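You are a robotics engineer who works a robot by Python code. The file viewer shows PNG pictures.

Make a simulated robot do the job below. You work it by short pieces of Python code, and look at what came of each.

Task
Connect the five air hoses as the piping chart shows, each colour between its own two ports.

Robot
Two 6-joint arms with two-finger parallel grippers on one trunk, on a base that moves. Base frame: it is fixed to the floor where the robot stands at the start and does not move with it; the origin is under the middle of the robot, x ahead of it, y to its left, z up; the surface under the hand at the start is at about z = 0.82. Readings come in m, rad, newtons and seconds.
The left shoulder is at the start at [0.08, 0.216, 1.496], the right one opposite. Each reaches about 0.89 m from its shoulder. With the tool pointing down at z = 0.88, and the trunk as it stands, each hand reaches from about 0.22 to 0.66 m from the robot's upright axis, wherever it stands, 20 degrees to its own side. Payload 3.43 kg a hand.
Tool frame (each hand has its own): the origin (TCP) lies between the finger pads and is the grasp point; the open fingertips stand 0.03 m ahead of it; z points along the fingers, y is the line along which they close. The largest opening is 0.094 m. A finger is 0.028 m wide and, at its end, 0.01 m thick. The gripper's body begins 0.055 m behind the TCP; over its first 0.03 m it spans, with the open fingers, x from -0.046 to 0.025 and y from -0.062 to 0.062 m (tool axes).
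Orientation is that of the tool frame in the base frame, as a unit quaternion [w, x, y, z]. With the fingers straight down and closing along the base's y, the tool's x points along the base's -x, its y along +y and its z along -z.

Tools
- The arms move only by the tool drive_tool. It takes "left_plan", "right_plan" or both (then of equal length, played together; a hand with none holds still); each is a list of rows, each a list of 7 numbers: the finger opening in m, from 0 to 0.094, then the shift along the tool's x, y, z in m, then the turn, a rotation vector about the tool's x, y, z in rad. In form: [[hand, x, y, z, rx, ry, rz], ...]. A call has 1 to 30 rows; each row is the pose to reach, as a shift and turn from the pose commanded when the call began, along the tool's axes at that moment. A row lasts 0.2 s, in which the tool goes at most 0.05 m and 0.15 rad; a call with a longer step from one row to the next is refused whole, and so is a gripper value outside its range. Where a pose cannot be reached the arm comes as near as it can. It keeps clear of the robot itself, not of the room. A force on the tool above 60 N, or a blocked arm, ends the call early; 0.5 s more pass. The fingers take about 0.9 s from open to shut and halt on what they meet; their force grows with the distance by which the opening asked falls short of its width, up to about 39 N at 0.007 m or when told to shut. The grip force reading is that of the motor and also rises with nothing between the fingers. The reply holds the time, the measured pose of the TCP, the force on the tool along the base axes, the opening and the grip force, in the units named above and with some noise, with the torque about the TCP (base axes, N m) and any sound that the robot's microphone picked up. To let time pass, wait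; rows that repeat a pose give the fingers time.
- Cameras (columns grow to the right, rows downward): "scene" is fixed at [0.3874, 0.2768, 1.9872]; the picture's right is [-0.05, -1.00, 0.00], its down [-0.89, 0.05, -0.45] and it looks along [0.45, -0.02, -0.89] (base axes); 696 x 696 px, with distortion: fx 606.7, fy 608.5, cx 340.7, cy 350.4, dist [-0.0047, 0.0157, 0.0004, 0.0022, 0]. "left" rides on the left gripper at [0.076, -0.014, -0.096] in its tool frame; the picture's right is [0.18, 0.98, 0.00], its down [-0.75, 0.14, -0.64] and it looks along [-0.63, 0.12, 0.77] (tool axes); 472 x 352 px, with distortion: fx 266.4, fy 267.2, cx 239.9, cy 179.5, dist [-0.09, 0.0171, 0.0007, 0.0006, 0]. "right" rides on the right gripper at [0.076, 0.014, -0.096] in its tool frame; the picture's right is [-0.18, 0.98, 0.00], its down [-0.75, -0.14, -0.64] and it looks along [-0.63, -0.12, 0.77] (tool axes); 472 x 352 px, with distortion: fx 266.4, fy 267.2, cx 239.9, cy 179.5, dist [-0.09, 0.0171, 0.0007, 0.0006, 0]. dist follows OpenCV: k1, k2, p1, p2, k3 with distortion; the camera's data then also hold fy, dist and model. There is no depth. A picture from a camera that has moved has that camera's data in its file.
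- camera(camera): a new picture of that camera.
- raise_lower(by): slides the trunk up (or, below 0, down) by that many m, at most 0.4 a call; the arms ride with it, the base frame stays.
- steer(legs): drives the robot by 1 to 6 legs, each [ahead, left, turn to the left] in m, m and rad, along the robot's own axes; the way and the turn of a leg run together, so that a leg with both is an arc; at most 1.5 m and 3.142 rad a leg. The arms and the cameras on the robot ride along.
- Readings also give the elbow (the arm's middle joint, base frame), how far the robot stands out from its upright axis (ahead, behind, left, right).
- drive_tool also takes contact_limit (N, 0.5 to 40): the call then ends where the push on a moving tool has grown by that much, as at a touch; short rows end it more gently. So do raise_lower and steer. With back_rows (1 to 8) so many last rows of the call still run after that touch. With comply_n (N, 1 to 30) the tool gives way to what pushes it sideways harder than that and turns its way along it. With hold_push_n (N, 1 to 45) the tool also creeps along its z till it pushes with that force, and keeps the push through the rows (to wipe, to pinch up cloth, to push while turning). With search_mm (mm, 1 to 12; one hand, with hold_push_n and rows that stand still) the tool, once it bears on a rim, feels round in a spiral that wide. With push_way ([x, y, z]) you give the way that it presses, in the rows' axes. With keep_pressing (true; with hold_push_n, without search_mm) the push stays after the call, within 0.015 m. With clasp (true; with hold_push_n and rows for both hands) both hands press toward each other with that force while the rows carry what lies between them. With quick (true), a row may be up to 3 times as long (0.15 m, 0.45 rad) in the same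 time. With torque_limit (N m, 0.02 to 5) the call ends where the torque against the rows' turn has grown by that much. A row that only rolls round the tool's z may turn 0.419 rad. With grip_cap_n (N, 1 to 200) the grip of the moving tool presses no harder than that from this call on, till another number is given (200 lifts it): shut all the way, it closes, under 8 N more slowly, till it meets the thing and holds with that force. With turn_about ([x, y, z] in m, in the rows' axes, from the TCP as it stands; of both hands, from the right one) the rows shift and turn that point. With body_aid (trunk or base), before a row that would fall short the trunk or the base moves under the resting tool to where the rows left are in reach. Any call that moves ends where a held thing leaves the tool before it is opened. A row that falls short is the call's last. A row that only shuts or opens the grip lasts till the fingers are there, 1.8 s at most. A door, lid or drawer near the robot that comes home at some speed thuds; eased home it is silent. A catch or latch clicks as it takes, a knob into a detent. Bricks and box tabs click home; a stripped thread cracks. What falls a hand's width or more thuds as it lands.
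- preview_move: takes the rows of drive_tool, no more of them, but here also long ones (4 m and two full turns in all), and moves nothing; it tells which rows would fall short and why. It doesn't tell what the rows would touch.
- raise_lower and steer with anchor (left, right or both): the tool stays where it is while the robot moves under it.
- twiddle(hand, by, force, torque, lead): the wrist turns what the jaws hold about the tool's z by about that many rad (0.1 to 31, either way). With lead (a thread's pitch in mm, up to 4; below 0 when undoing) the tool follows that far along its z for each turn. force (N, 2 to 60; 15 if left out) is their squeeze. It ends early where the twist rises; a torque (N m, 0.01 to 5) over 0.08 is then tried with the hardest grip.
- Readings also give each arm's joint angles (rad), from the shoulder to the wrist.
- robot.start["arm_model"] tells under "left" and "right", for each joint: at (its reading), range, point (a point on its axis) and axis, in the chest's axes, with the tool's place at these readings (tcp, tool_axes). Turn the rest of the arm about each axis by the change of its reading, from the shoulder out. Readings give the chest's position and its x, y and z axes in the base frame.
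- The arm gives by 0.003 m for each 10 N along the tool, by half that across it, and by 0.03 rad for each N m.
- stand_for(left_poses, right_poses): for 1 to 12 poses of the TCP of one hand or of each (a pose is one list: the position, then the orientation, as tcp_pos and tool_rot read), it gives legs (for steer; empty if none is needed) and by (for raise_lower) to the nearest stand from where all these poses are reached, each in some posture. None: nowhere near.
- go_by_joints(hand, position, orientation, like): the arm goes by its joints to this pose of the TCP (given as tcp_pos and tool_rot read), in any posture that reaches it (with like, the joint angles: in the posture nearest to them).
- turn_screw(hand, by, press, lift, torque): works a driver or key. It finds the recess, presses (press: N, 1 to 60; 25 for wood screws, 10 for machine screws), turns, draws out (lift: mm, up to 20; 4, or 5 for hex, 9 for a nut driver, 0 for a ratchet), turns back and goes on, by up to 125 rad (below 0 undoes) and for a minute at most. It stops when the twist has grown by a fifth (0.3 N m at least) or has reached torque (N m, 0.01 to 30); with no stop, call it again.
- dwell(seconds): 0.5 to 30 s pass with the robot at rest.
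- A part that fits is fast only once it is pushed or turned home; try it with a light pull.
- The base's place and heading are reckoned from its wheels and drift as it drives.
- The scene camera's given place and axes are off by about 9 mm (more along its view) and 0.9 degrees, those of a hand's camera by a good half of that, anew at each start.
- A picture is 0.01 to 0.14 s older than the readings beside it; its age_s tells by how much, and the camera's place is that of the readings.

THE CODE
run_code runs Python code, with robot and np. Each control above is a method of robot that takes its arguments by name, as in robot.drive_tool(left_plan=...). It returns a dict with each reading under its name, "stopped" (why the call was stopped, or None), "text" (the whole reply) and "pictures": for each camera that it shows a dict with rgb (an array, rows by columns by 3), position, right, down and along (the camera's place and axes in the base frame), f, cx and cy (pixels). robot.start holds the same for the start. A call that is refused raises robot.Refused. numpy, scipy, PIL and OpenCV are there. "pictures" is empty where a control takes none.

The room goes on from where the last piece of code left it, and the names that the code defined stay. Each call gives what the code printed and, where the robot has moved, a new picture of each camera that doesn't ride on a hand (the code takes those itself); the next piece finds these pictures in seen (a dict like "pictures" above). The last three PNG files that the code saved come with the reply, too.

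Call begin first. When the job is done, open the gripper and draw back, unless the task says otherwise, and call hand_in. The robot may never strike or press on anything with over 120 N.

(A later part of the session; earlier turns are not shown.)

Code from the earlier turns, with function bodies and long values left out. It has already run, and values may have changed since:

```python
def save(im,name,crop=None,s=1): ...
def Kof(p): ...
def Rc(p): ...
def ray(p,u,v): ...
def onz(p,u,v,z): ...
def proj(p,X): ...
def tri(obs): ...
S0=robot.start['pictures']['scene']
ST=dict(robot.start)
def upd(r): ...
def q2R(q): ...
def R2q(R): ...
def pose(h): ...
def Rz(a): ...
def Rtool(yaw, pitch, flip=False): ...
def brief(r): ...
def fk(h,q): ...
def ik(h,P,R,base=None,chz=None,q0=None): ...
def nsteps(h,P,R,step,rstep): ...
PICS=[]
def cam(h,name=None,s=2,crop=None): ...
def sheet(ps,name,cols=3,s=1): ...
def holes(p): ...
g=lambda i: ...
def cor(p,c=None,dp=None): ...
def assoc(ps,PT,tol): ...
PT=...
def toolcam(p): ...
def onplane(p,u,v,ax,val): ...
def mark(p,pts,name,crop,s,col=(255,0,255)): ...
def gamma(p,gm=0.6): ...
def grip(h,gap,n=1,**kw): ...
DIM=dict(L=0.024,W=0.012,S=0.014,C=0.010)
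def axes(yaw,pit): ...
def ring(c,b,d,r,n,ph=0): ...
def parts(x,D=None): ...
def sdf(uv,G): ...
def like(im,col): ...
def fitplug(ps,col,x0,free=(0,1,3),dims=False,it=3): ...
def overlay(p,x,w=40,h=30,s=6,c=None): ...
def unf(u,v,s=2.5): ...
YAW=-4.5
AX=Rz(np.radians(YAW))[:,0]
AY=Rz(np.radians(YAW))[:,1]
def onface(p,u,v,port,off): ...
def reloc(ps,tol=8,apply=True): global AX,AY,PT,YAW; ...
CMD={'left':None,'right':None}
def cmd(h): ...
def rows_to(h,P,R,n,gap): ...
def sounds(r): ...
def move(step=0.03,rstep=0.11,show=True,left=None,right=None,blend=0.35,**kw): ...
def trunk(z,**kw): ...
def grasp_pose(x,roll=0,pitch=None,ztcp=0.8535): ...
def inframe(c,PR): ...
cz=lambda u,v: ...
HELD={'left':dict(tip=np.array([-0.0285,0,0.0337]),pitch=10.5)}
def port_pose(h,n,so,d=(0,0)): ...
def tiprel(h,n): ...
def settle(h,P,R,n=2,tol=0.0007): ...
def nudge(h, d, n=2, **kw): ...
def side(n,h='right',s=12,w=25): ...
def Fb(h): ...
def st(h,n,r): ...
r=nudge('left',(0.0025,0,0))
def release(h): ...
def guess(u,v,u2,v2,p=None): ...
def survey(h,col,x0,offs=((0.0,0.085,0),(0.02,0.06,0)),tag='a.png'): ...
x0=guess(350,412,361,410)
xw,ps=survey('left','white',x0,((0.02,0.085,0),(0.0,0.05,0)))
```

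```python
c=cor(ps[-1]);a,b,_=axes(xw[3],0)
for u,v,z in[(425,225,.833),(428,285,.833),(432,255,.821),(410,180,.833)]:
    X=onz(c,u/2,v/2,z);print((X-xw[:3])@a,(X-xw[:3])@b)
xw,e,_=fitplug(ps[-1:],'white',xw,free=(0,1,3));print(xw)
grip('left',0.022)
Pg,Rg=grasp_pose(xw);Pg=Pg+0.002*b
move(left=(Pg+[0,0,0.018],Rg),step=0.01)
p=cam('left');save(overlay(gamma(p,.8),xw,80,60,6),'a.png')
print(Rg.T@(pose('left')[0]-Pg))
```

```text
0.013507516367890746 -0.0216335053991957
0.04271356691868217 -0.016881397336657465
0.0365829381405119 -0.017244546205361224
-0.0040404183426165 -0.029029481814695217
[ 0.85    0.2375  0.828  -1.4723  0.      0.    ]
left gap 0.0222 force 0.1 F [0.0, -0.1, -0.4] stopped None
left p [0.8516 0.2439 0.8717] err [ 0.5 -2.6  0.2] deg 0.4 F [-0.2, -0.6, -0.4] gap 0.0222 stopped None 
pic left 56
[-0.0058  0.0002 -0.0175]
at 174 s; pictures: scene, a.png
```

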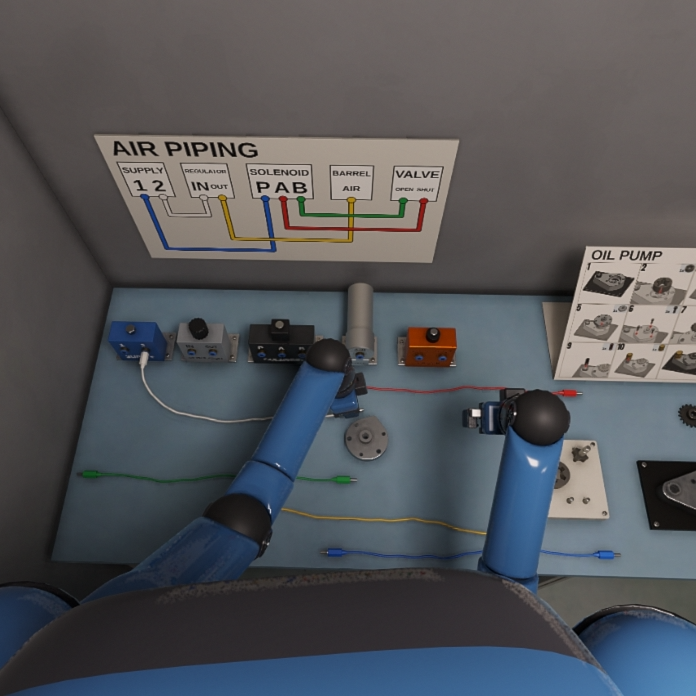

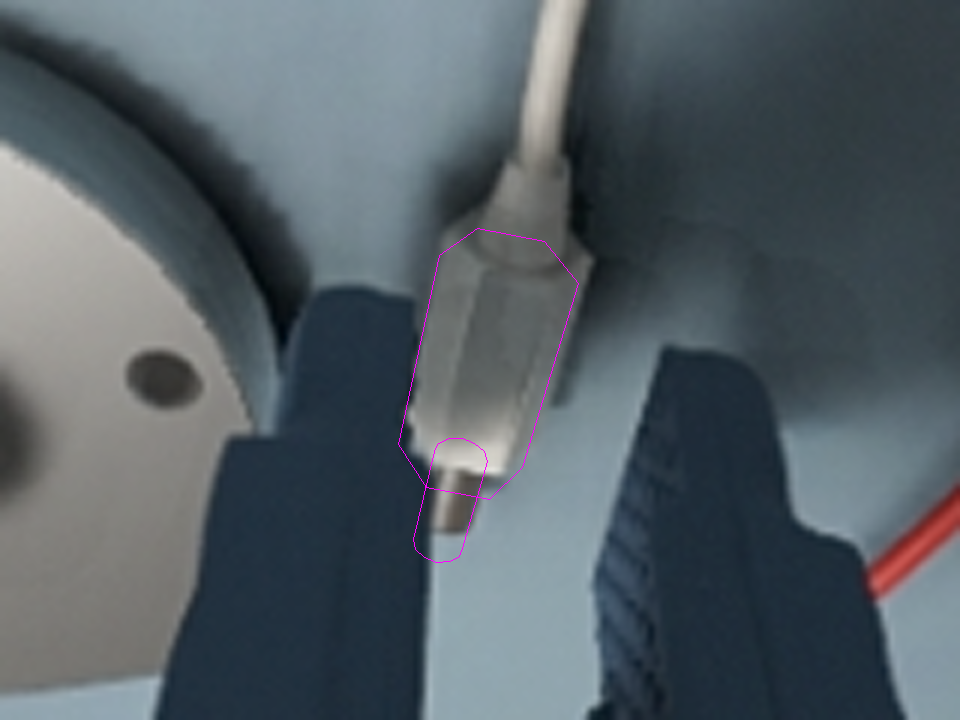

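```python
xw[:3]+=-0.0024*a+0.0006*b
Pg,Rg=grasp_pose(xw);Pg=Pg+0.0012*b
move(left=(Pg+[0,0,0.012],Rg),step=0.003)
move(left=(Pg,Rg),step=0.002,contact_limit=3)
p=cam('left');save(overlay(gamma(p,.8),xw,80,60,6),'a.png')
```

```text
left p [0.8524 0.2497 0.8656] err [1.7 0.8 0.1] deg 0.3 F [-0.1, 0.4, -0.6] gap 0.0222 stopped None 
left p [0.8518 0.2491 0.8552] err [1.1 0.2 1.7] deg 0.3 F [-1.0, -0.8, -1.1] gap 0.0222 stopped None 
pic left 57
at 177 s; pictures: scene, a.png
```

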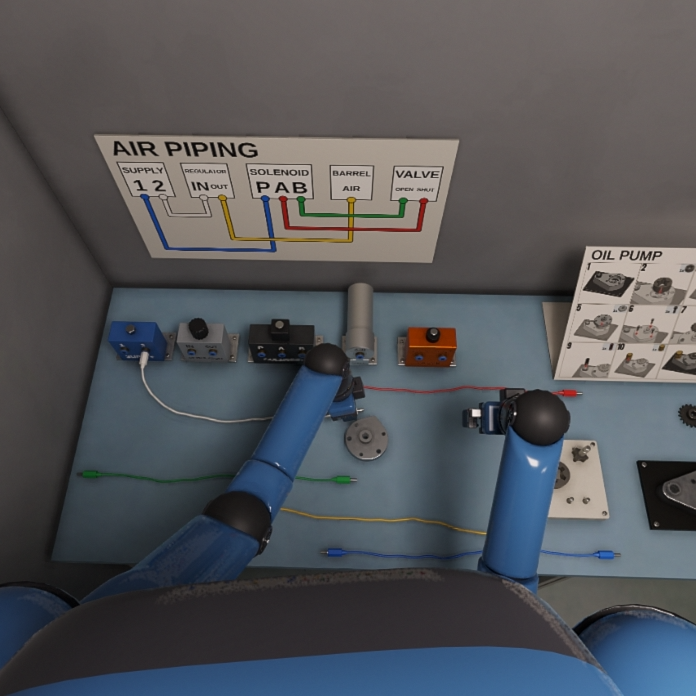

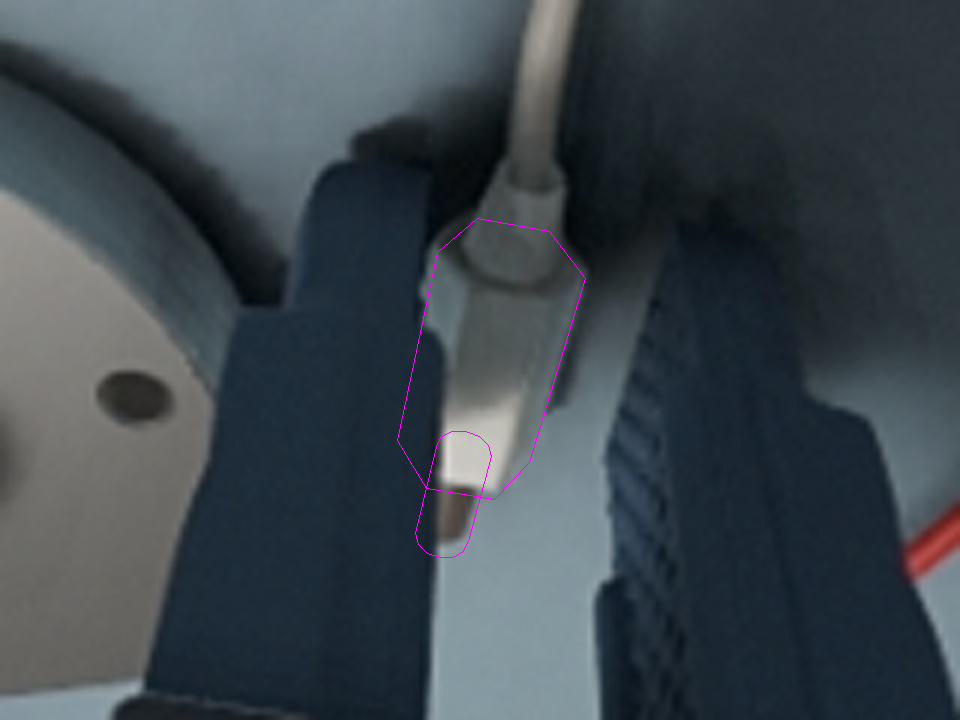

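```python
nudge('left',(0,0,-0.0012),contact_limit=3);print(pose('left')[0])
grip('left',0.0);r=upd(robot.dwell(seconds=0.5));print(pose('left')[0],ST['left_ft_force'])
Pq,Rq=pose('left');print('pred',Rq.T@(np.r_[xw[:2],0.8285]+a*(DIM['L']/2+DIM['S'])-Pq),Rq.T@a)
move(left=(Pq+[0,0,0.03],Rg),step=0.006)
p=cam('left')
def hv(p): return mark(gamma(p,.7),[],None,(215,100,285,180),9)
sheet([hv(PICS[42]),hv(p)],'a.png',2)
```

```text
[0.8514 0.2487 0.8517]
left gap 0.0137 force 39.0 F [-0.6, -0.4, 1.1] stopped None
[0.8517 0.2489 0.8516] [-0.2, 0.6, 0.6]
pred [-0.0307 -0.0019  0.0291] [-0.9836  0.0074  0.1803]
left p [0.851  0.2492 0.8812] err [-0.7  0.3 -0.4] deg 0.5 F [-0.1, 0.7, -0.9] gap 0.0137 stopped None 
pic left 58
at 181 s; pictures: scene, a.png
```

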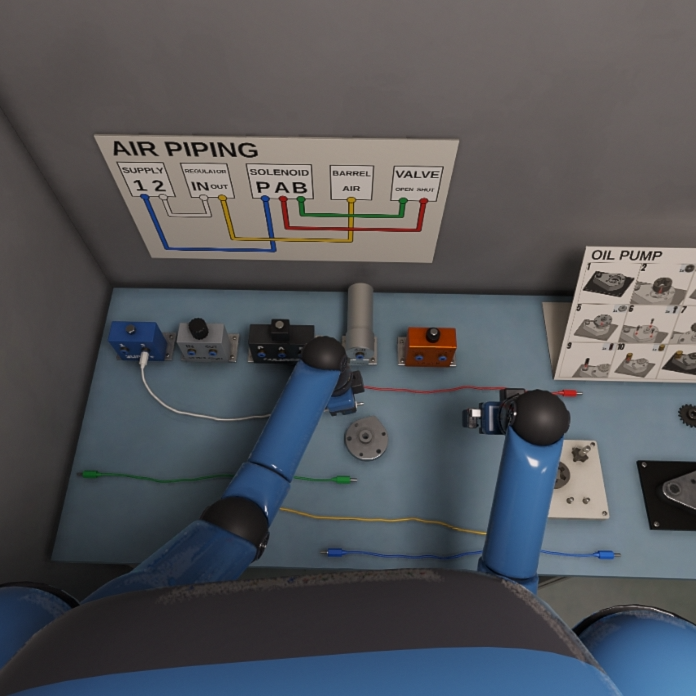

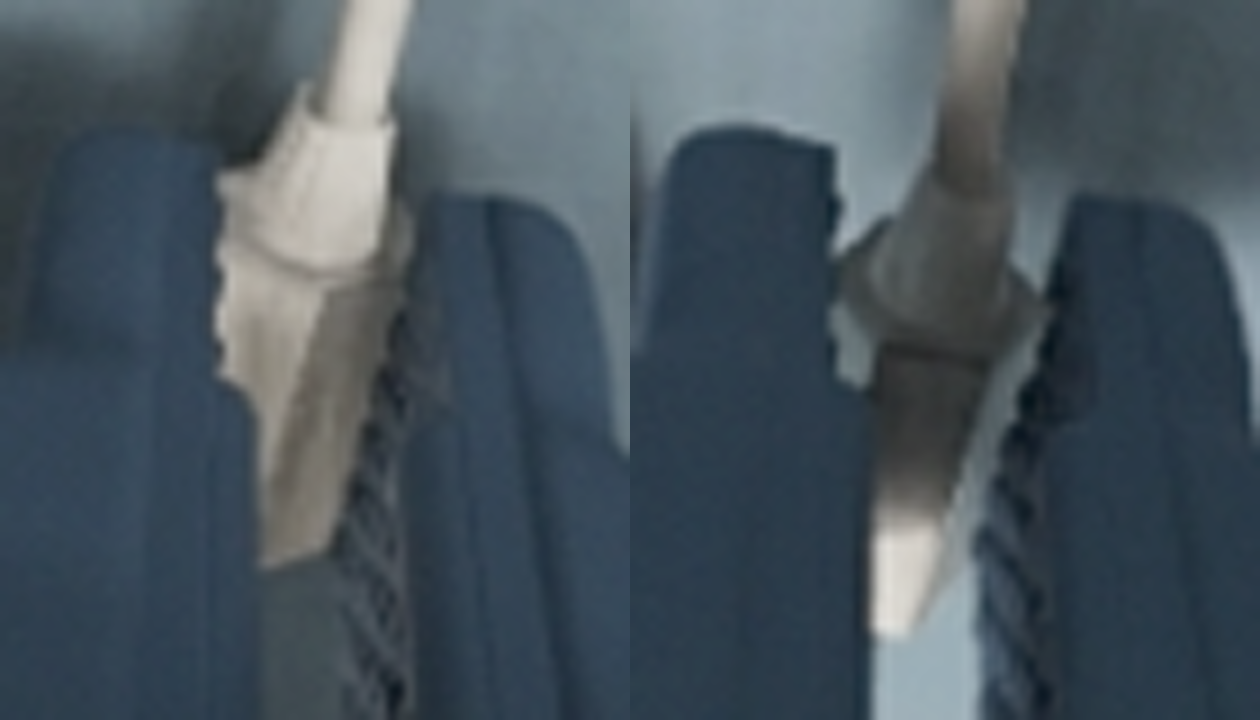

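```python
HELD['left']=dict(tip=np.array([-0.030,0,0.030]),pitch=10.4)
move(left=([0.87,0.30,0.915],Rtool(-65,10)),step=0.015)
move(left=([0.90,0.42,0.915],Rtool(-30,10)),step=0.015)
move(left=port_pose('left','IN',0.035,(0,0.003)),step=0.015)
move(right=([0.83,0.22,1.0],Rtool(60,25)))
move(right=([0.885,0.40,0.955],Rtool(78,25)))
move(left=port_pose('left','IN',0.006,(0.0004,0)),step=0.005);print(tiprel('left','IN'))
save(side('IN',w=40,s=10),'b.png');cam('left','a.png')
```

```text
left p [0.8702 0.2999 0.9151] err [ 0.2 -0.1  0.1] deg 0.2 F [-0.2, 0.2, 0.0] gap 0.0137 stopped None 
left p [0.9006 0.4209 0.9144] err [ 0.6  0.9 -0.6] deg 0.4 F [-0.4, -0.5, 0.0] gap 0.0137 stopped None 
left p [0.9026 0.5678 0.9097] err [-0.8  0.5  0.3] deg 0.2 F [-0.6, 0.6, 0.0] gap 0.0137 stopped None 
right p [0.8294 0.22   0.9993] err [-0.6  0.  -0.7] deg 0.3 F [0.5, 0.1, -0.9] gap 0.0941 stopped None 
right p [0.8858 0.3988 0.9524] err [ 0.8 -1.2 -2.6] deg 0.3 F [0.1, 0.2, -0.1] gap 0.0941 stopped None 
left p [0.9318 0.566  0.9058] err [-0.5  0.6 -0.6] deg 0.1 F [-0.1, 0.3, 0.7] gap 0.0137 stopped None 
[-6.5776  0.9843 -0.6543]
pic right 59
pic left 60
at 193 s; pictures: scene, b.png, a.png
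```

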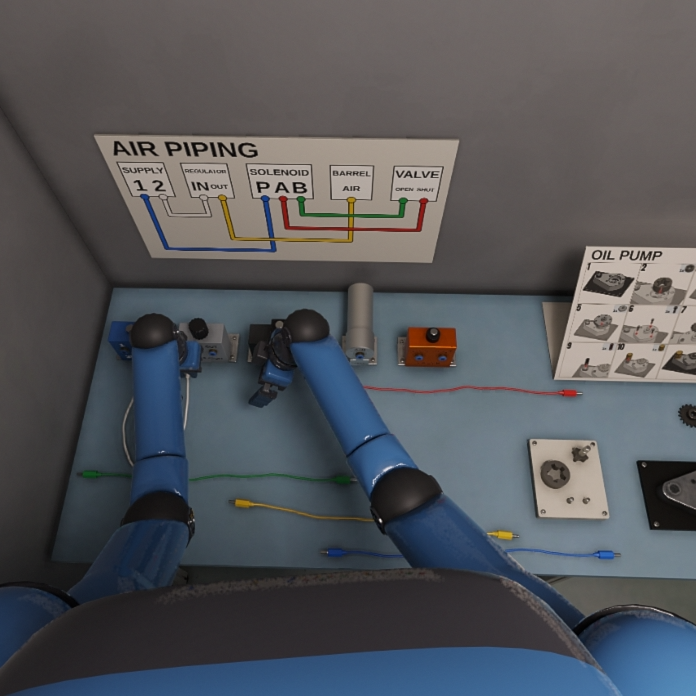

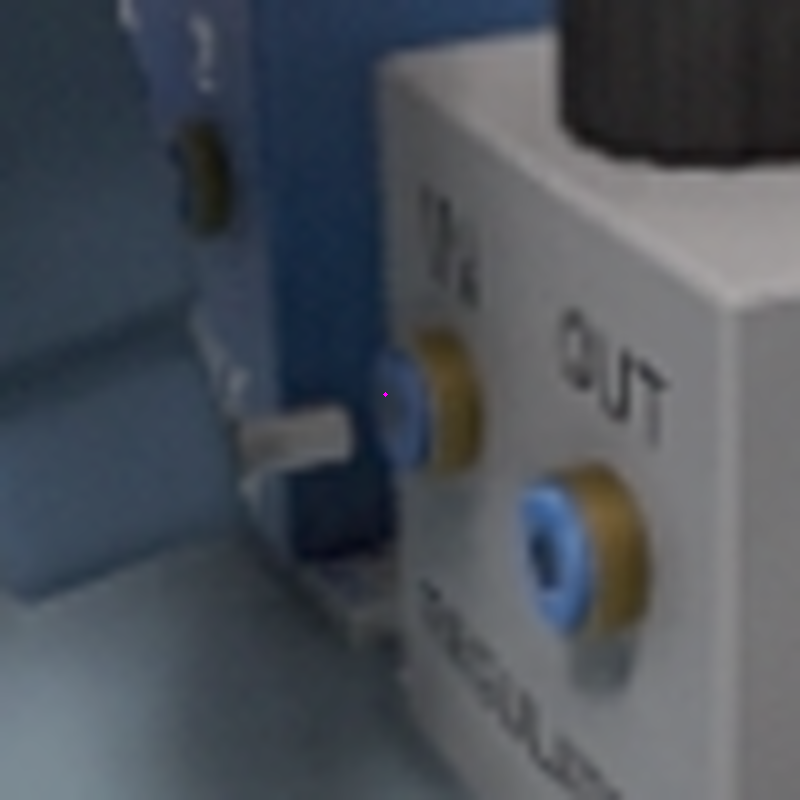

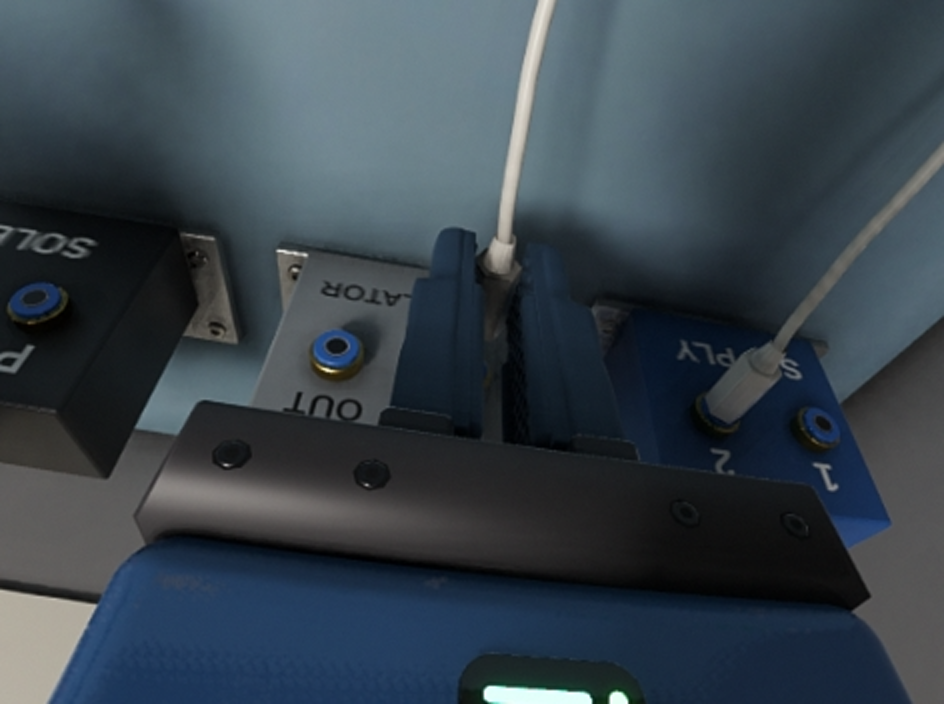

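```python
def touch(h,n,dz=0,dy=0):
    d=tiprel(h,n)[0]*1e-3
    r=nudge(h,(max(-0.003-d,0.0005),dy,dz),n=3);st(h,n,r)
    r=nudge(h,(0.010,0,0),n=10,contact_limit=4);st(h,n,r)
    return tiprel(h,n)[0]
def push(h,n,fmax=24):
    snap=False
    for i in range(16):
        F=Fb(h);lat=np.clip(F[1:]*0.00015,-0.0006,0.0006)*(np.abs(F[1:])>2.5)
        r=nudge(h,(0.002,lat[0],0),n=2);st(h,n,r)
        if any('snap' in s for s in sounds(r)): snap=True;break
        if Fb(h)[0]<-fmax: break
        if tiprel(h,n)[0]<2 and Fb(h)[0]<-9: break
    return snap
def pulltest(h,n):
    d0=tiprel(h,n)[0]
    r=nudge(h,(0.0015,0,0));st(h,n,r)
    for i in range(16):
        F=Fb(h)[0];r=nudge(h,(-0.003 if F<-8 else -0.0015,0,0),n=2)
        if Fb(h)[0]>4 or tiprel(h,n)[0]<d0-3: break
    r=upd(robot.dwell(seconds=0.5));print('pull:',end=' ');st(h,n,r);ok=tiprel(h,n)[0]>d0-1.2 and Fb(h)[0]>2.5
    r=nudge(h,(0.0006*max(Fb(h)[0],0),0,0));st(h,n,r)
    return ok
d=touch('left','IN',dz=0.0008,dy=-0.0003)
if d>2:
    if push('left','IN'): print('holds',pulltest('left','IN'))
save(side('IN',w=40,s=10),'b.png')
```

```text
[-4.  -0.1 -0.9] [-0.   0.4 -0.8] [-0.01, -0.01, 0.0] 0.0137  
[ 0.4 -0.4  0.8] [-0.7 -1.2  0.8] [-0.01, -0.05, -0.03] 0.0137 stopped in row 6 (left hand): the force on the tool changed by as much as was asked; the commanded pose now lies on the row's line, as far along as the tool got 
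pic right 61
at 196 s; pictures: scene, b.png
```

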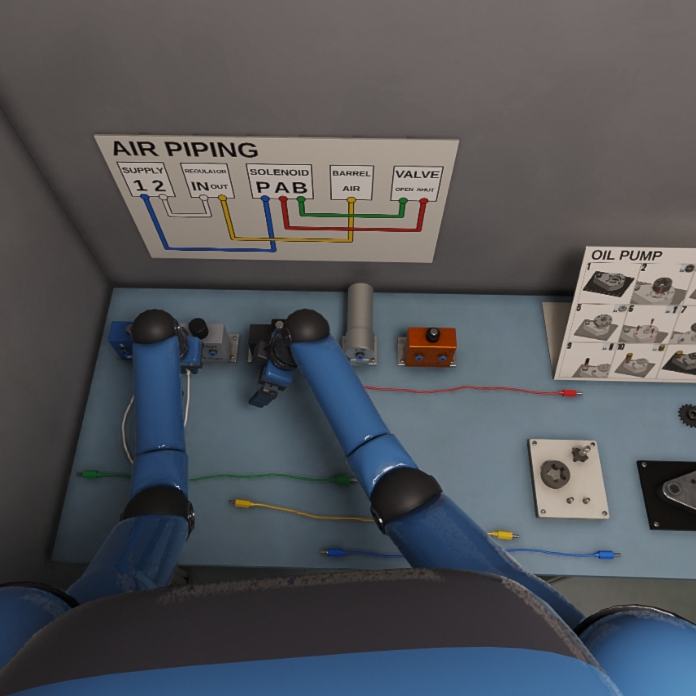

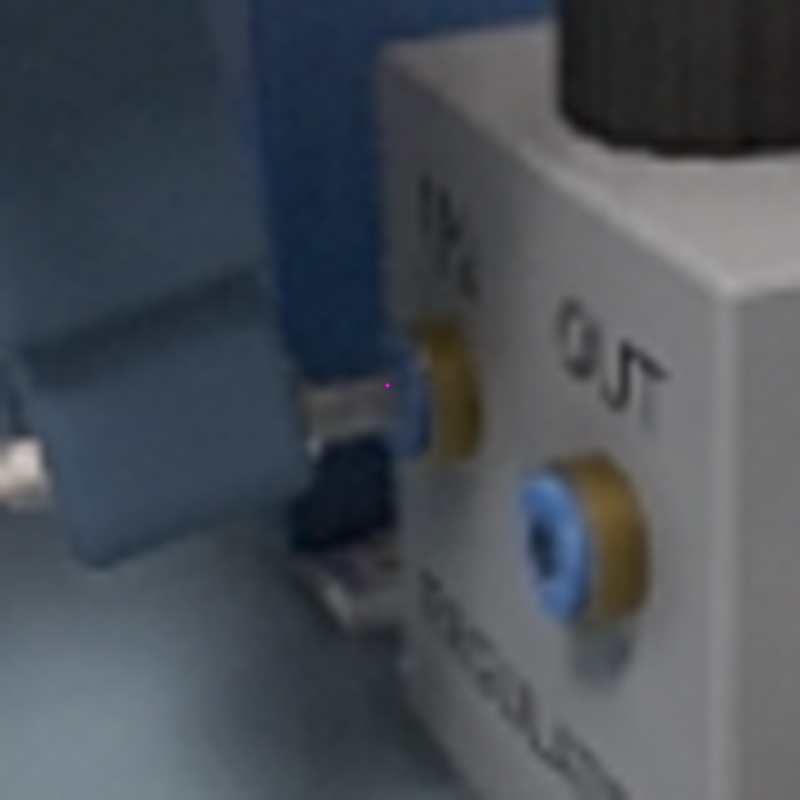

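```python
if push('left','IN'): print('holds',pulltest('left','IN'))
save(side('IN',w=40,s=10),'b.png')
```

```text
[ 0.7 -0.3  0.9] [-2.3 -1.7  2.9] [-0.02, -0.02, -0.09] 0.0137  
[2.4 0.  1.3] [-4.5 -1.3  3.4] [-0.09, -0.01, -0.08] 0.0137  
[ 2.3 -0.1  1. ] [-4.5 -2.2  3.3] [-0.1, 0.01, -0.07] 0.0137  
[4.3 0.5 0.9] [-5.6 -2.   4. ] [-0.1, 0.02, -0.05] 0.0137  
[ 6.3 -1.   1.4] [-8.  -1.9  3.7] [-0.02, 0.06, -0.09] 0.0137  
[ 6.5 -0.6 -0.6] [-10.5  -2.8   4.4] [-0.06, 0.11, -0.08] 0.0137  
[7.8 0.7 0.6] [-14.2  -1.1   6.2] [-0.02, 0.15, -0.02] 0.0137  
[ 8.9 -0.8  1.1] [-14.6  -2.3   6.1] [-0.06, 0.19, -0.05] 0.0137  
[11.8  0.5  0.8] [-12.2  -1.    4.9] [0.01, 0.17, -0.03] 0.0137  ['heard: snap']
[11.8  0.5  0.7] [-16.1   0.    5.1] [-0.03, 0.11, -0.03] 0.0137  
pull: [11.8  0.6  0.8] [ 3.4 -1.   1.6] [-0.04, -0.14, -0.02] 0.0137  
[11.8  0.5  0.9] [-1.3 -2.1  3.2] [-0.08, -0.09, -0.07] 0.0137  
holds True
pic right 62
at 206 s; pictures: scene, b.png
```

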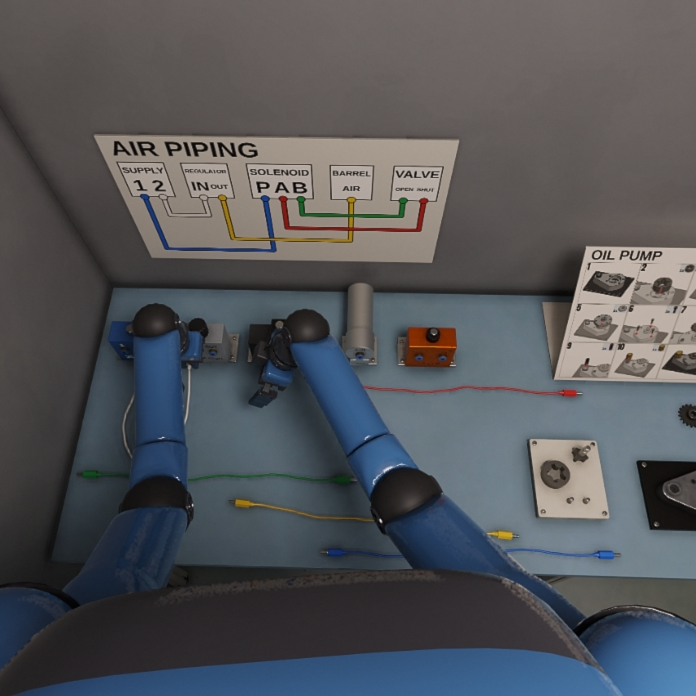

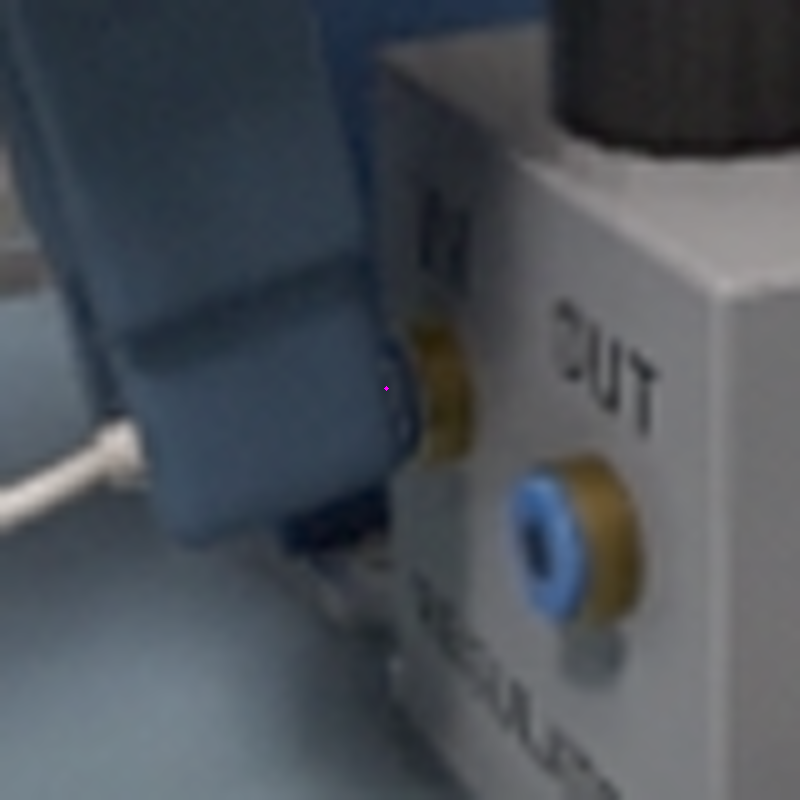

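```python
release('left')
i1=side('IN',w=50,s=6)
move(right=([0.82,0.20,1.02],Rtool(40,20)))
move(right=([0.76,-0.03,1.04],Rtool(YAW,20)))
grip('left',0.094)
move(left=([0.86,0.40,0.98],Rtool(40,12)))
xr=np.array([0.912,0.278,0.828,1.4565,0,0])
Pg,Rg=grasp_pose(xr,roll=-7)
grip('left',0.04)
move(left=([0.88,0.28,0.96],Rg))
move(left=(Pg-0.05*Rg[:,2],Rg),step=0.015)
p=cam('left');xr,e,_=fitplug([p],'red',xr);print(xr,e)
save(i1,'a.png');save(overlay(gamma(p,.8),xr,110,80,4),'b.png')
```

```text
left gap 0.0261 force 0.0 F [0.3, 0.1, -0.4] stopped None
left p [0.9094 0.5672 0.9754] err [-0.9  0.6 -0.5] deg 0.0 F [0.4, -0.7, -0.4] gap 0.0261 stopped None 
pic right 63
right p [0.8204 0.1995 1.0173] err [ 0.4 -0.5 -2.7] deg 0.4 F [0.0, 0.0, -0.3] gap 0.0941 stopped None 
right p [ 0.7598 -0.029   1.0393] err [-0.2  1.  -0.7] deg 0.2 F [1.4, 0.7, -0.9] gap 0.0941 stopped None 
left gap 0.0943 force 0.0 F [0.1, 0.3, -0.5] stopped None
left p [0.86   0.402  0.9796] err [ 0.   2.  -0.4] deg 0.4 F [0.3, 0.1, 0.3] gap 0.0943 stopped None 
left gap 0.0401 force 0.0 F [1.3, 1.0, 0.3] stopped None
left p [0.8816 0.2795 0.9611] err [ 1.6 -0.5  1.1] deg 0.6 F [0.1, -0.1, 0.9] gap 0.0401 stopped None 
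left p [0.9013 0.2605 0.9045] err [ 0.4 -1.1  0.7] deg 0.3 F [0.6, 0.3, 0.5] gap 0.0401 stopped None 
pic left 64
[0.9132 0.2766 0.828  1.4813 0.     0.    ] 0.08951405398635766
at 222 s; pictures: scene, a.png, b.png
```

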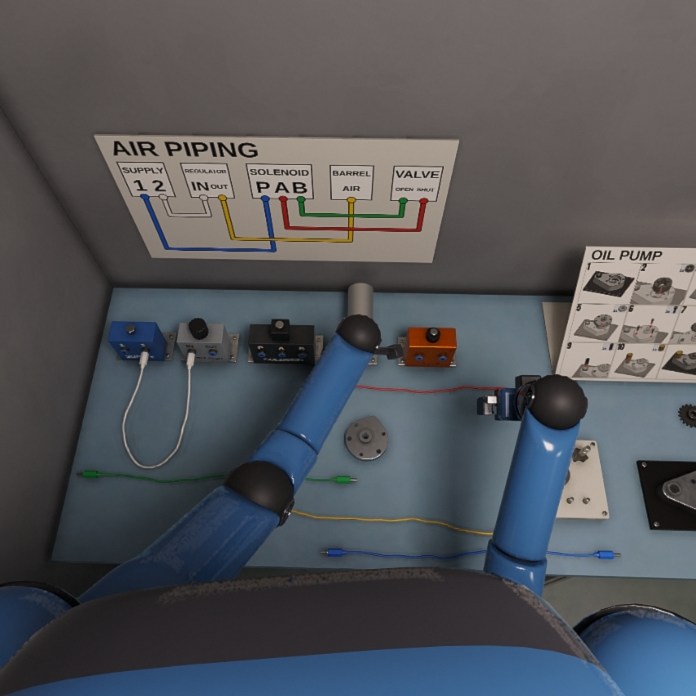

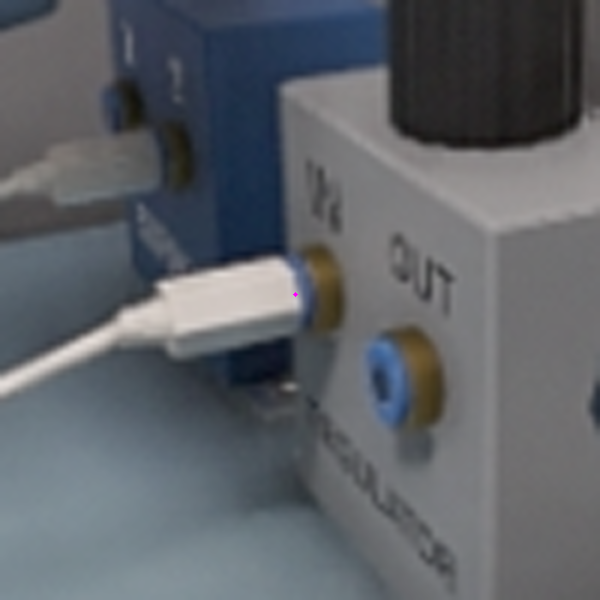

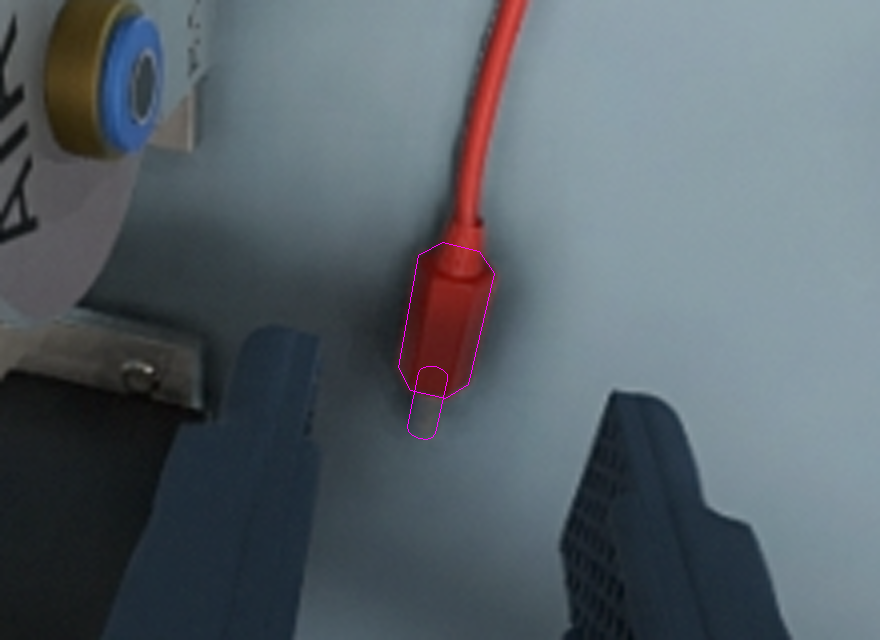

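```python
def pick(h,col,x,roll=0,gap=0.028,shift=0.0,pitch=None):
    grip(h,gap);a,b,_=axes(x[3],0)
    Pg,Rg=grasp_pose(x,roll,pitch,ztcp=0.853)
    move(**{h:(Pg+0.018*np.array([0,0,1])-0.004*a,Rg)},step=0.008,contact_limit=6)
    p=cam(h);x,e,_=fitplug([p],col,x,it=2);print('refit',x,e);i1=overlay(gamma(p,.8),x,45,45,5)
    a,b,_=axes(x[3],0);Pg,Rg=grasp_pose(x,roll,pitch,ztcp=0.853);Pg=Pg+shift*b-0.0005*a
    r=move(**{h:(Pg,Rg)},step=0.002,contact_limit=3)
    p=cam(h);i2=overlay(gamma(p,.8),x,45,45,5)
    if pose(h)[0][2]-Pg[2]>0.003:
        print('too high');sheet([i1,i2],'a.png',2);return None
    grip(h,0.0);upd(robot.dwell(seconds=0.5));Pq,Rq=pose(h);print('closed at',Pq,ST[h+'_ft_force'])
    tip=Rq.T@(np.r_[x[:2],0.8275]+a*(DIM['L']/2+DIM['S'])-Pq);av=Rq.T@a;print('pred',tip,av)
    tip[1]=0;HELD[h]=dict(tip=tip,pitch=np.degrees(np.arctan2(av[2],-av[0])))
    move(**{h:(Pq+[0,0,0.02]+(0 if not roll else -0.004*AX),Rg)},step=0.005)
    p=cam(h);uv=proj(toolcam(p),[-0.004,0,0.028])[0].astype(int);i3=mark(gamma(p,.8),[],None,(uv[0]-45,uv[1]-45,uv[0]+45,uv[1]+45),5)
    sheet([i1,i2,i3],'a.png',3);print(HELD[h]);return x
pick('left','red',xr,roll=-6)
```

```text
left gap 0.0282 force 0.2 F [-1.1, 0.5, -0.3] stopped None
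left p [0.9102 0.2618 0.8726] err [ 0.8 -2.3  0.4] deg 0.2 F [0.4, -0.3, 0.3] gap 0.0282 stopped None 
pic left 65
refit [0.9137 0.2778 0.828  1.4807 0.     0.    ] 0.12215838678322215
left p [0.9093 0.2685 0.8546] err [-0.9 -0.2  0.4] deg 0.2 F [0.4, 0.3, -0.6] gap 0.0282 stopped None 
pic left 66
left gap 0.0121 force 39.2 F [0.1, 0.5, 2.4] stopped None
closed at [0.9111 0.2681 0.8542] [0.7, -1.0, 2.5]
pred [-0.0312  0.0013  0.0327] [-0.9845  0.0033  0.1756]
left p [0.9071 0.2694 0.8743] err [-0.   1.   0.1] deg 0.3 F [-0.7, 0.0, -0.1] gap 0.0121 stopped None 
pic left 67
{'tip': array([-0.0312,  0.    ,  0.0327]), 'pitch': np.float64(10.111022299384048)}
at 229 s; pictures: scene, a.png
```

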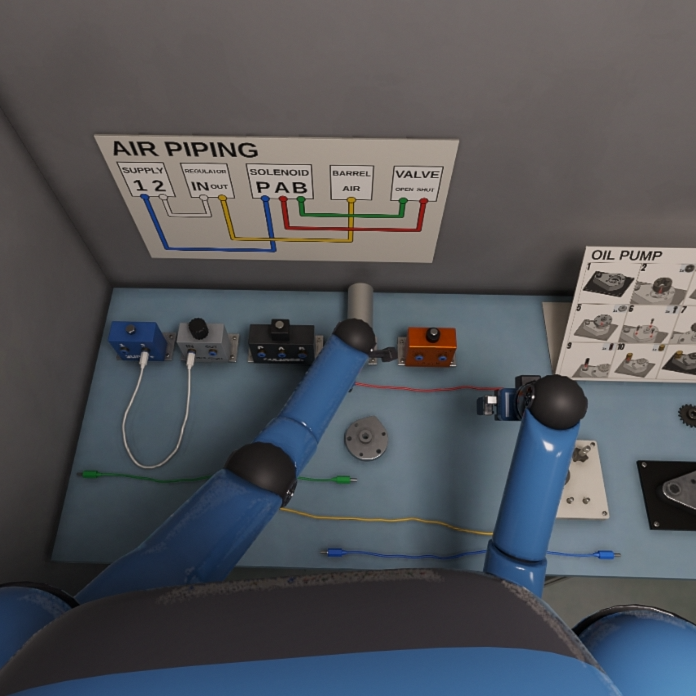

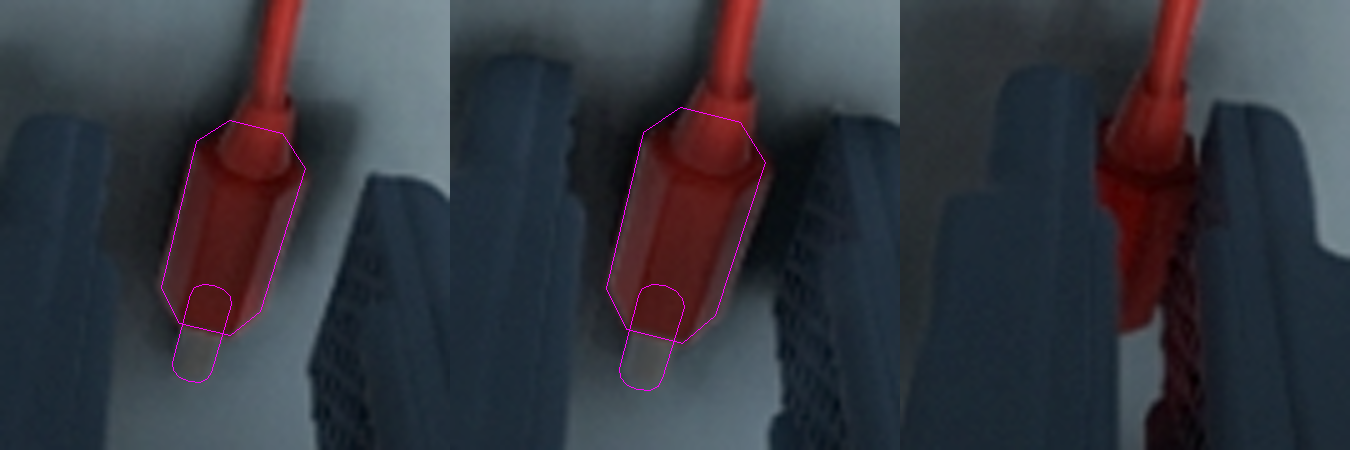

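```python
move(left=([0.885,0.30,0.915],Rtool(70,10)),step=0.015)
move(left=([0.885,0.37,0.915],Rtool(YAW,10)),step=0.015)
move(right=([0.82,0.10,1.0],Rtool(60,25)))
def watch(n,h='right'):
    s=1 if h=='right' else -1
    return move(**{h:(PT[n]-0.075*AX-s*0.16*AY+[0,0,0.072],Rtool(YAW+s*82,25))})
watch('A')
move(left=port_pose('left','A',0.02,(0.0004,0.0005)),step=0.008)
move(left=port_pose('left','A',0.006,(0.0004,0.0005)),step=0.004);print(tiprel('left','A'))
save(side('A',w=40,s=10),'b.png');cam('left','a.png')
```

```text
left p [0.8839 0.2997 0.9151] err [-1.1 -0.3  0.1] deg 0.4 F [0.1, 0.2, 0.0] gap 0.0121 stopped None 
left p [0.886  0.3689 0.9132] err [ 1.  -1.1 -1.8] deg 0.2 F [-0.1, -0.9, 0.6] gap 0.0121 stopped None 
right p [0.8228 0.0993 0.9996] err [ 2.8 -0.7 -0.4] deg 0.4 F [-0.4, 1.0, 1.3] gap 0.0941 stopped None 
right p [0.8726 0.2211 0.9543] err [ 1.1 -0.2  0.3] deg 0.2 F [-0.4, 0.6, -0.2] gap 0.0941 stopped None 
left p [0.902  0.3804 0.9092] err [-0.6  0.7  0. ] deg 0.2 F [1.0, 0.3, 0.0] gap 0.0121 stopped None 
left p [0.9172 0.3785 0.9084] err [ 0.7 -0.1 -0.8] deg 0.3 F [0.8, 0.2, -0.1] gap 0.0121 stopped None 
[-5.3176  0.4592 -0.2893]
pic right 68
pic left 69
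at 241 s; pictures: scene, b.png, a.png
```

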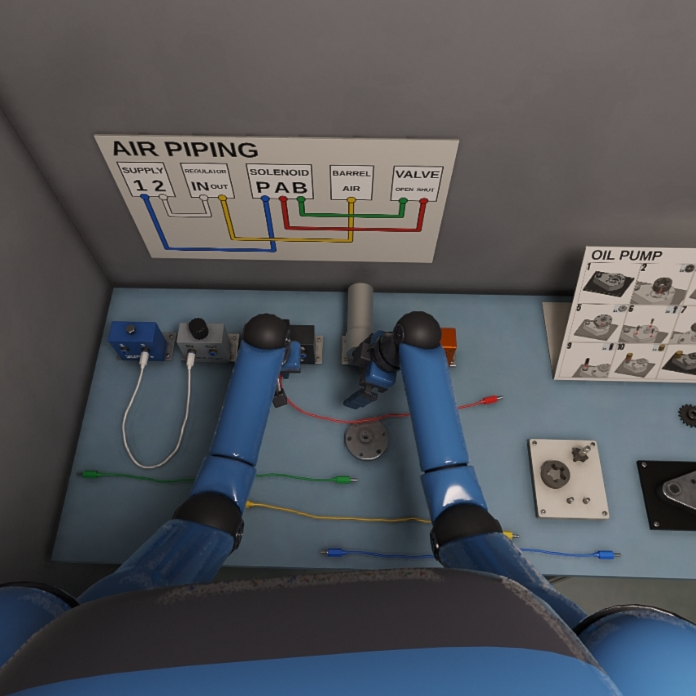

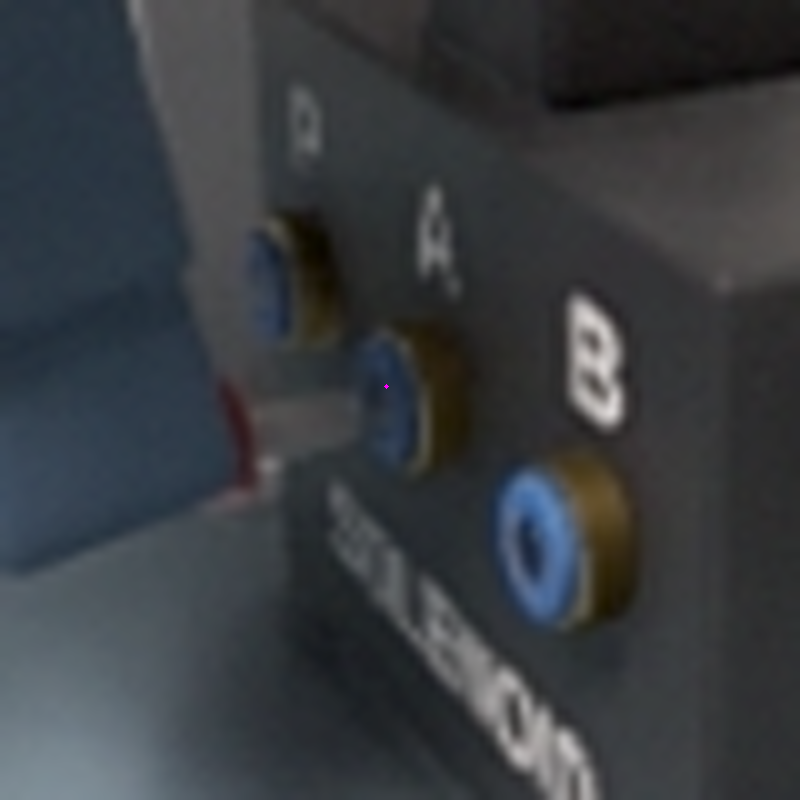

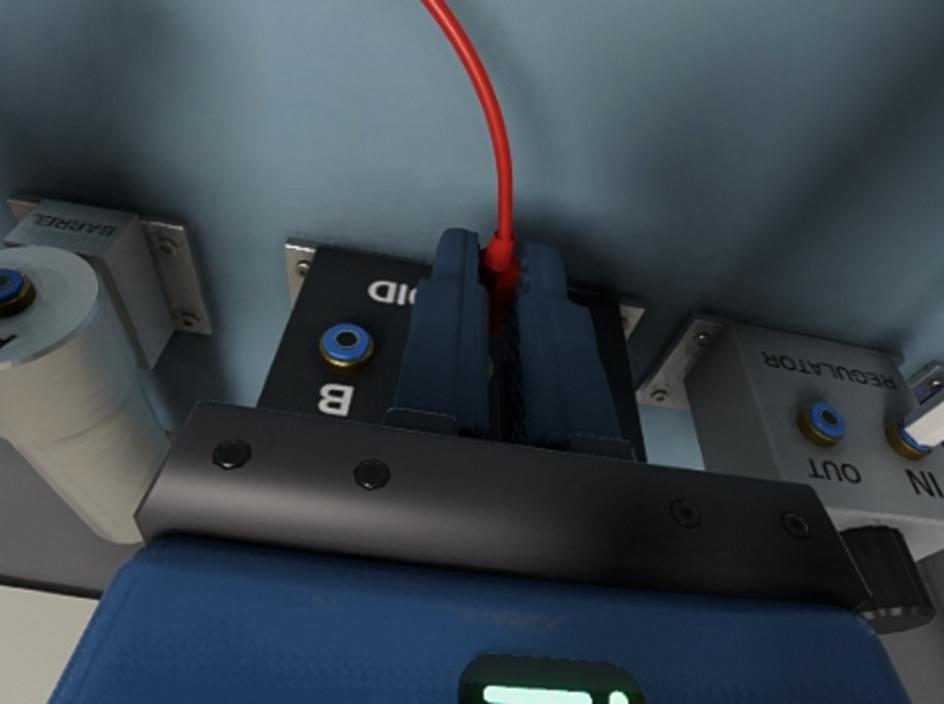

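```python
d=touch('left','A',dz=0.001,dy=0)
if push('left','A'): print('holds',pulltest('left','A'))
save(side('A',w=40,s=10),'b.png')
```

```text
[-4.2  0.6 -0.3] [-0.3 -0.2  0.1] [-0.03, 0.02, -0.01] 0.0121  
[ 1.2 -1.3  1. ] [-0.9 -0.3 -0.2] [0.02, -0.02, -0.02] 0.0121 stopped in row 8 (left hand): the force on the tool changed by as much as was asked; the commanded pose now lies on the row's line, as far along as the tool got 
[ 1.3 -1.1  1.1] [-3.5 -2.4 -1.7] [-0.04, 0.14, -0.09] 0.0121  
[3.5 0.3 1.8] [-5.3 -1.7 -1.7] [-0.06, 0.18, -0.06] 0.0121  
[5.1 0.9 2.8] [-4.8 -2.2 -0.1] [-0.09, 0.16, -0.1] 0.0121  
[ 7.1 -0.3  0.8] [-6.2 -1.6 -0.7] [-0.04, 0.22, -0.03] 0.0121  
[ 5.8 -0.1  1.4] [-10.   -1.1   0.1] [0.01, 0.25, 0.03] 0.0121  
[ 6.7 -0.1  1.6] [-13.   -0.9   0.9] [-0.03, 0.36, -0.05] 0.0121  
[7.1 0.  1.6] [-14.2  -1.9   0. ] [0.0, 0.34, -0.08] 0.0121  
[11.6 -0.   1.6] [-13.1  -1.1   0.4] [0.01, 0.32, -0.01] 0.0121  ['heard: snap']
[11.8 -0.   1.6] [-13.7  -1.3   1.6] [-0.01, 0.27, 0.03] 0.0121  
pull: [11.8  0.9  2. ] [ 5.  -1.9 -1.9] [-0.05, -0.03, -0.04] 0.0121  
[11.8  0.9  2.1] [ 1.9 -2.3 -2. ] [-0.09, -0.04, -0.07] 0.0121  
holds True
pic right 70
at 254 s; pictures: scene, b.png
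```

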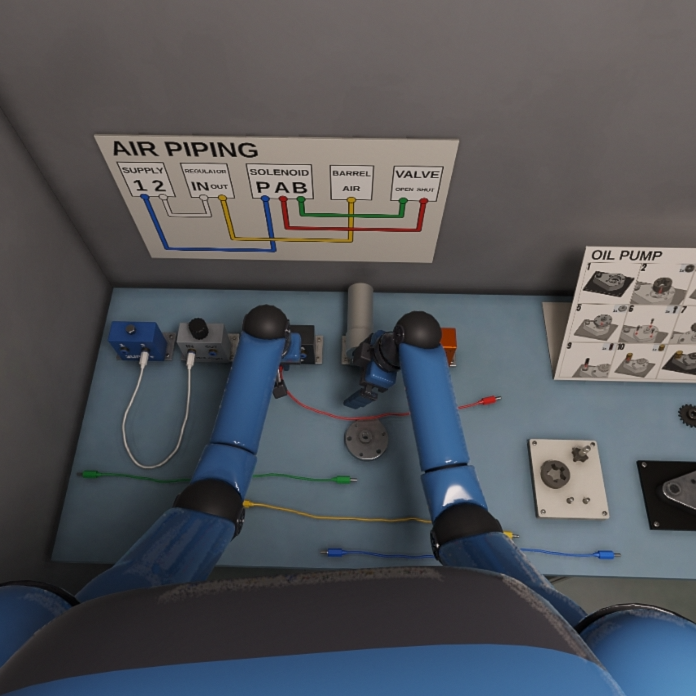

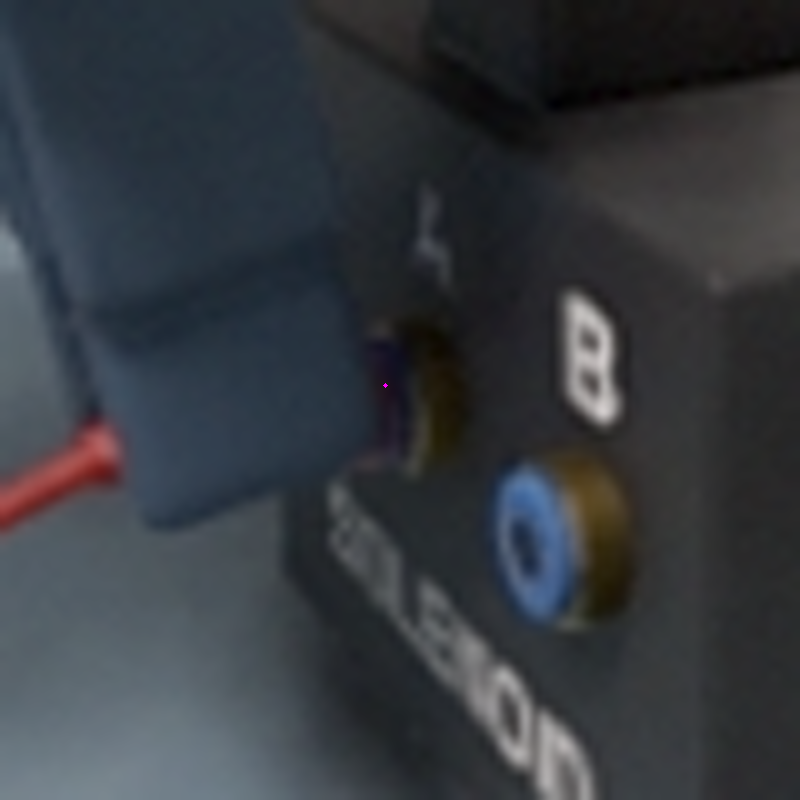

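```python
release('left');save(side('A',w=50,s=6),'b.png')
grip('left',0.094)
move(left=([0.80,0.45,1.0],Rtool(YAW,15)))
move(right=([0.84,0.08,0.99],Rtool(0,15)))
x0=guess(489,400,501,397);print(x0)
xr,ps=survey('right','red',x0,((0.02,0.085,0),(0.0,0.05,0)))
```

```text
left gap 0.0257 force 0.1 F [-1.1, 0.1, -0.1] stopped None
left p [0.8929 0.379  0.9816] err [-1.1 -2.3  0.6] deg 0.1 F [-0.6, 0.5, -1.1] gap 0.0257 stopped None 
pic right 71
left gap 0.0935 force 0.0 F [0.1, 0.3, -0.5] stopped None
left p [0.801  0.447  1.0018] err [ 1.  -3.   1.8] deg 0.2 F [-0.7, -0.3, 0.3] gap 0.0935 stopped None 
right p [0.8402 0.078  0.9896] err [ 0.2 -2.  -0.4] deg 0.3 F [0.3, -0.9, 0.2] gap 0.0941 stopped None 
[ 0.8578 -0.0431  0.828  -1.369   0.      0.    ]
right p [ 0.8515 -0.0164  0.9388] err [-0.6 -1.6  0.3] deg 0.4 F [-0.2, 0.2, -0.2] gap 0.0941 stopped None 
pic right 72
[ 0.8594 -0.0456  0.828  -1.3947  0.      0.    ] 0.097
right p [ 0.8583 -0.038   0.9033] err [ 0.5 -1.1 -0.2] deg 0.2 F [0.5, 0.0, 0.0] gap 0.0941 stopped None 
pic right 73
[ 0.8593 -0.047   0.828  -1.3925  0.      0.    ] 0.14
free [ 0.8589 -0.0407  0.8378 -1.3979 -0.1025  0.    ] 0.106
at 268 s; pictures: scene, b.png, a.png
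```

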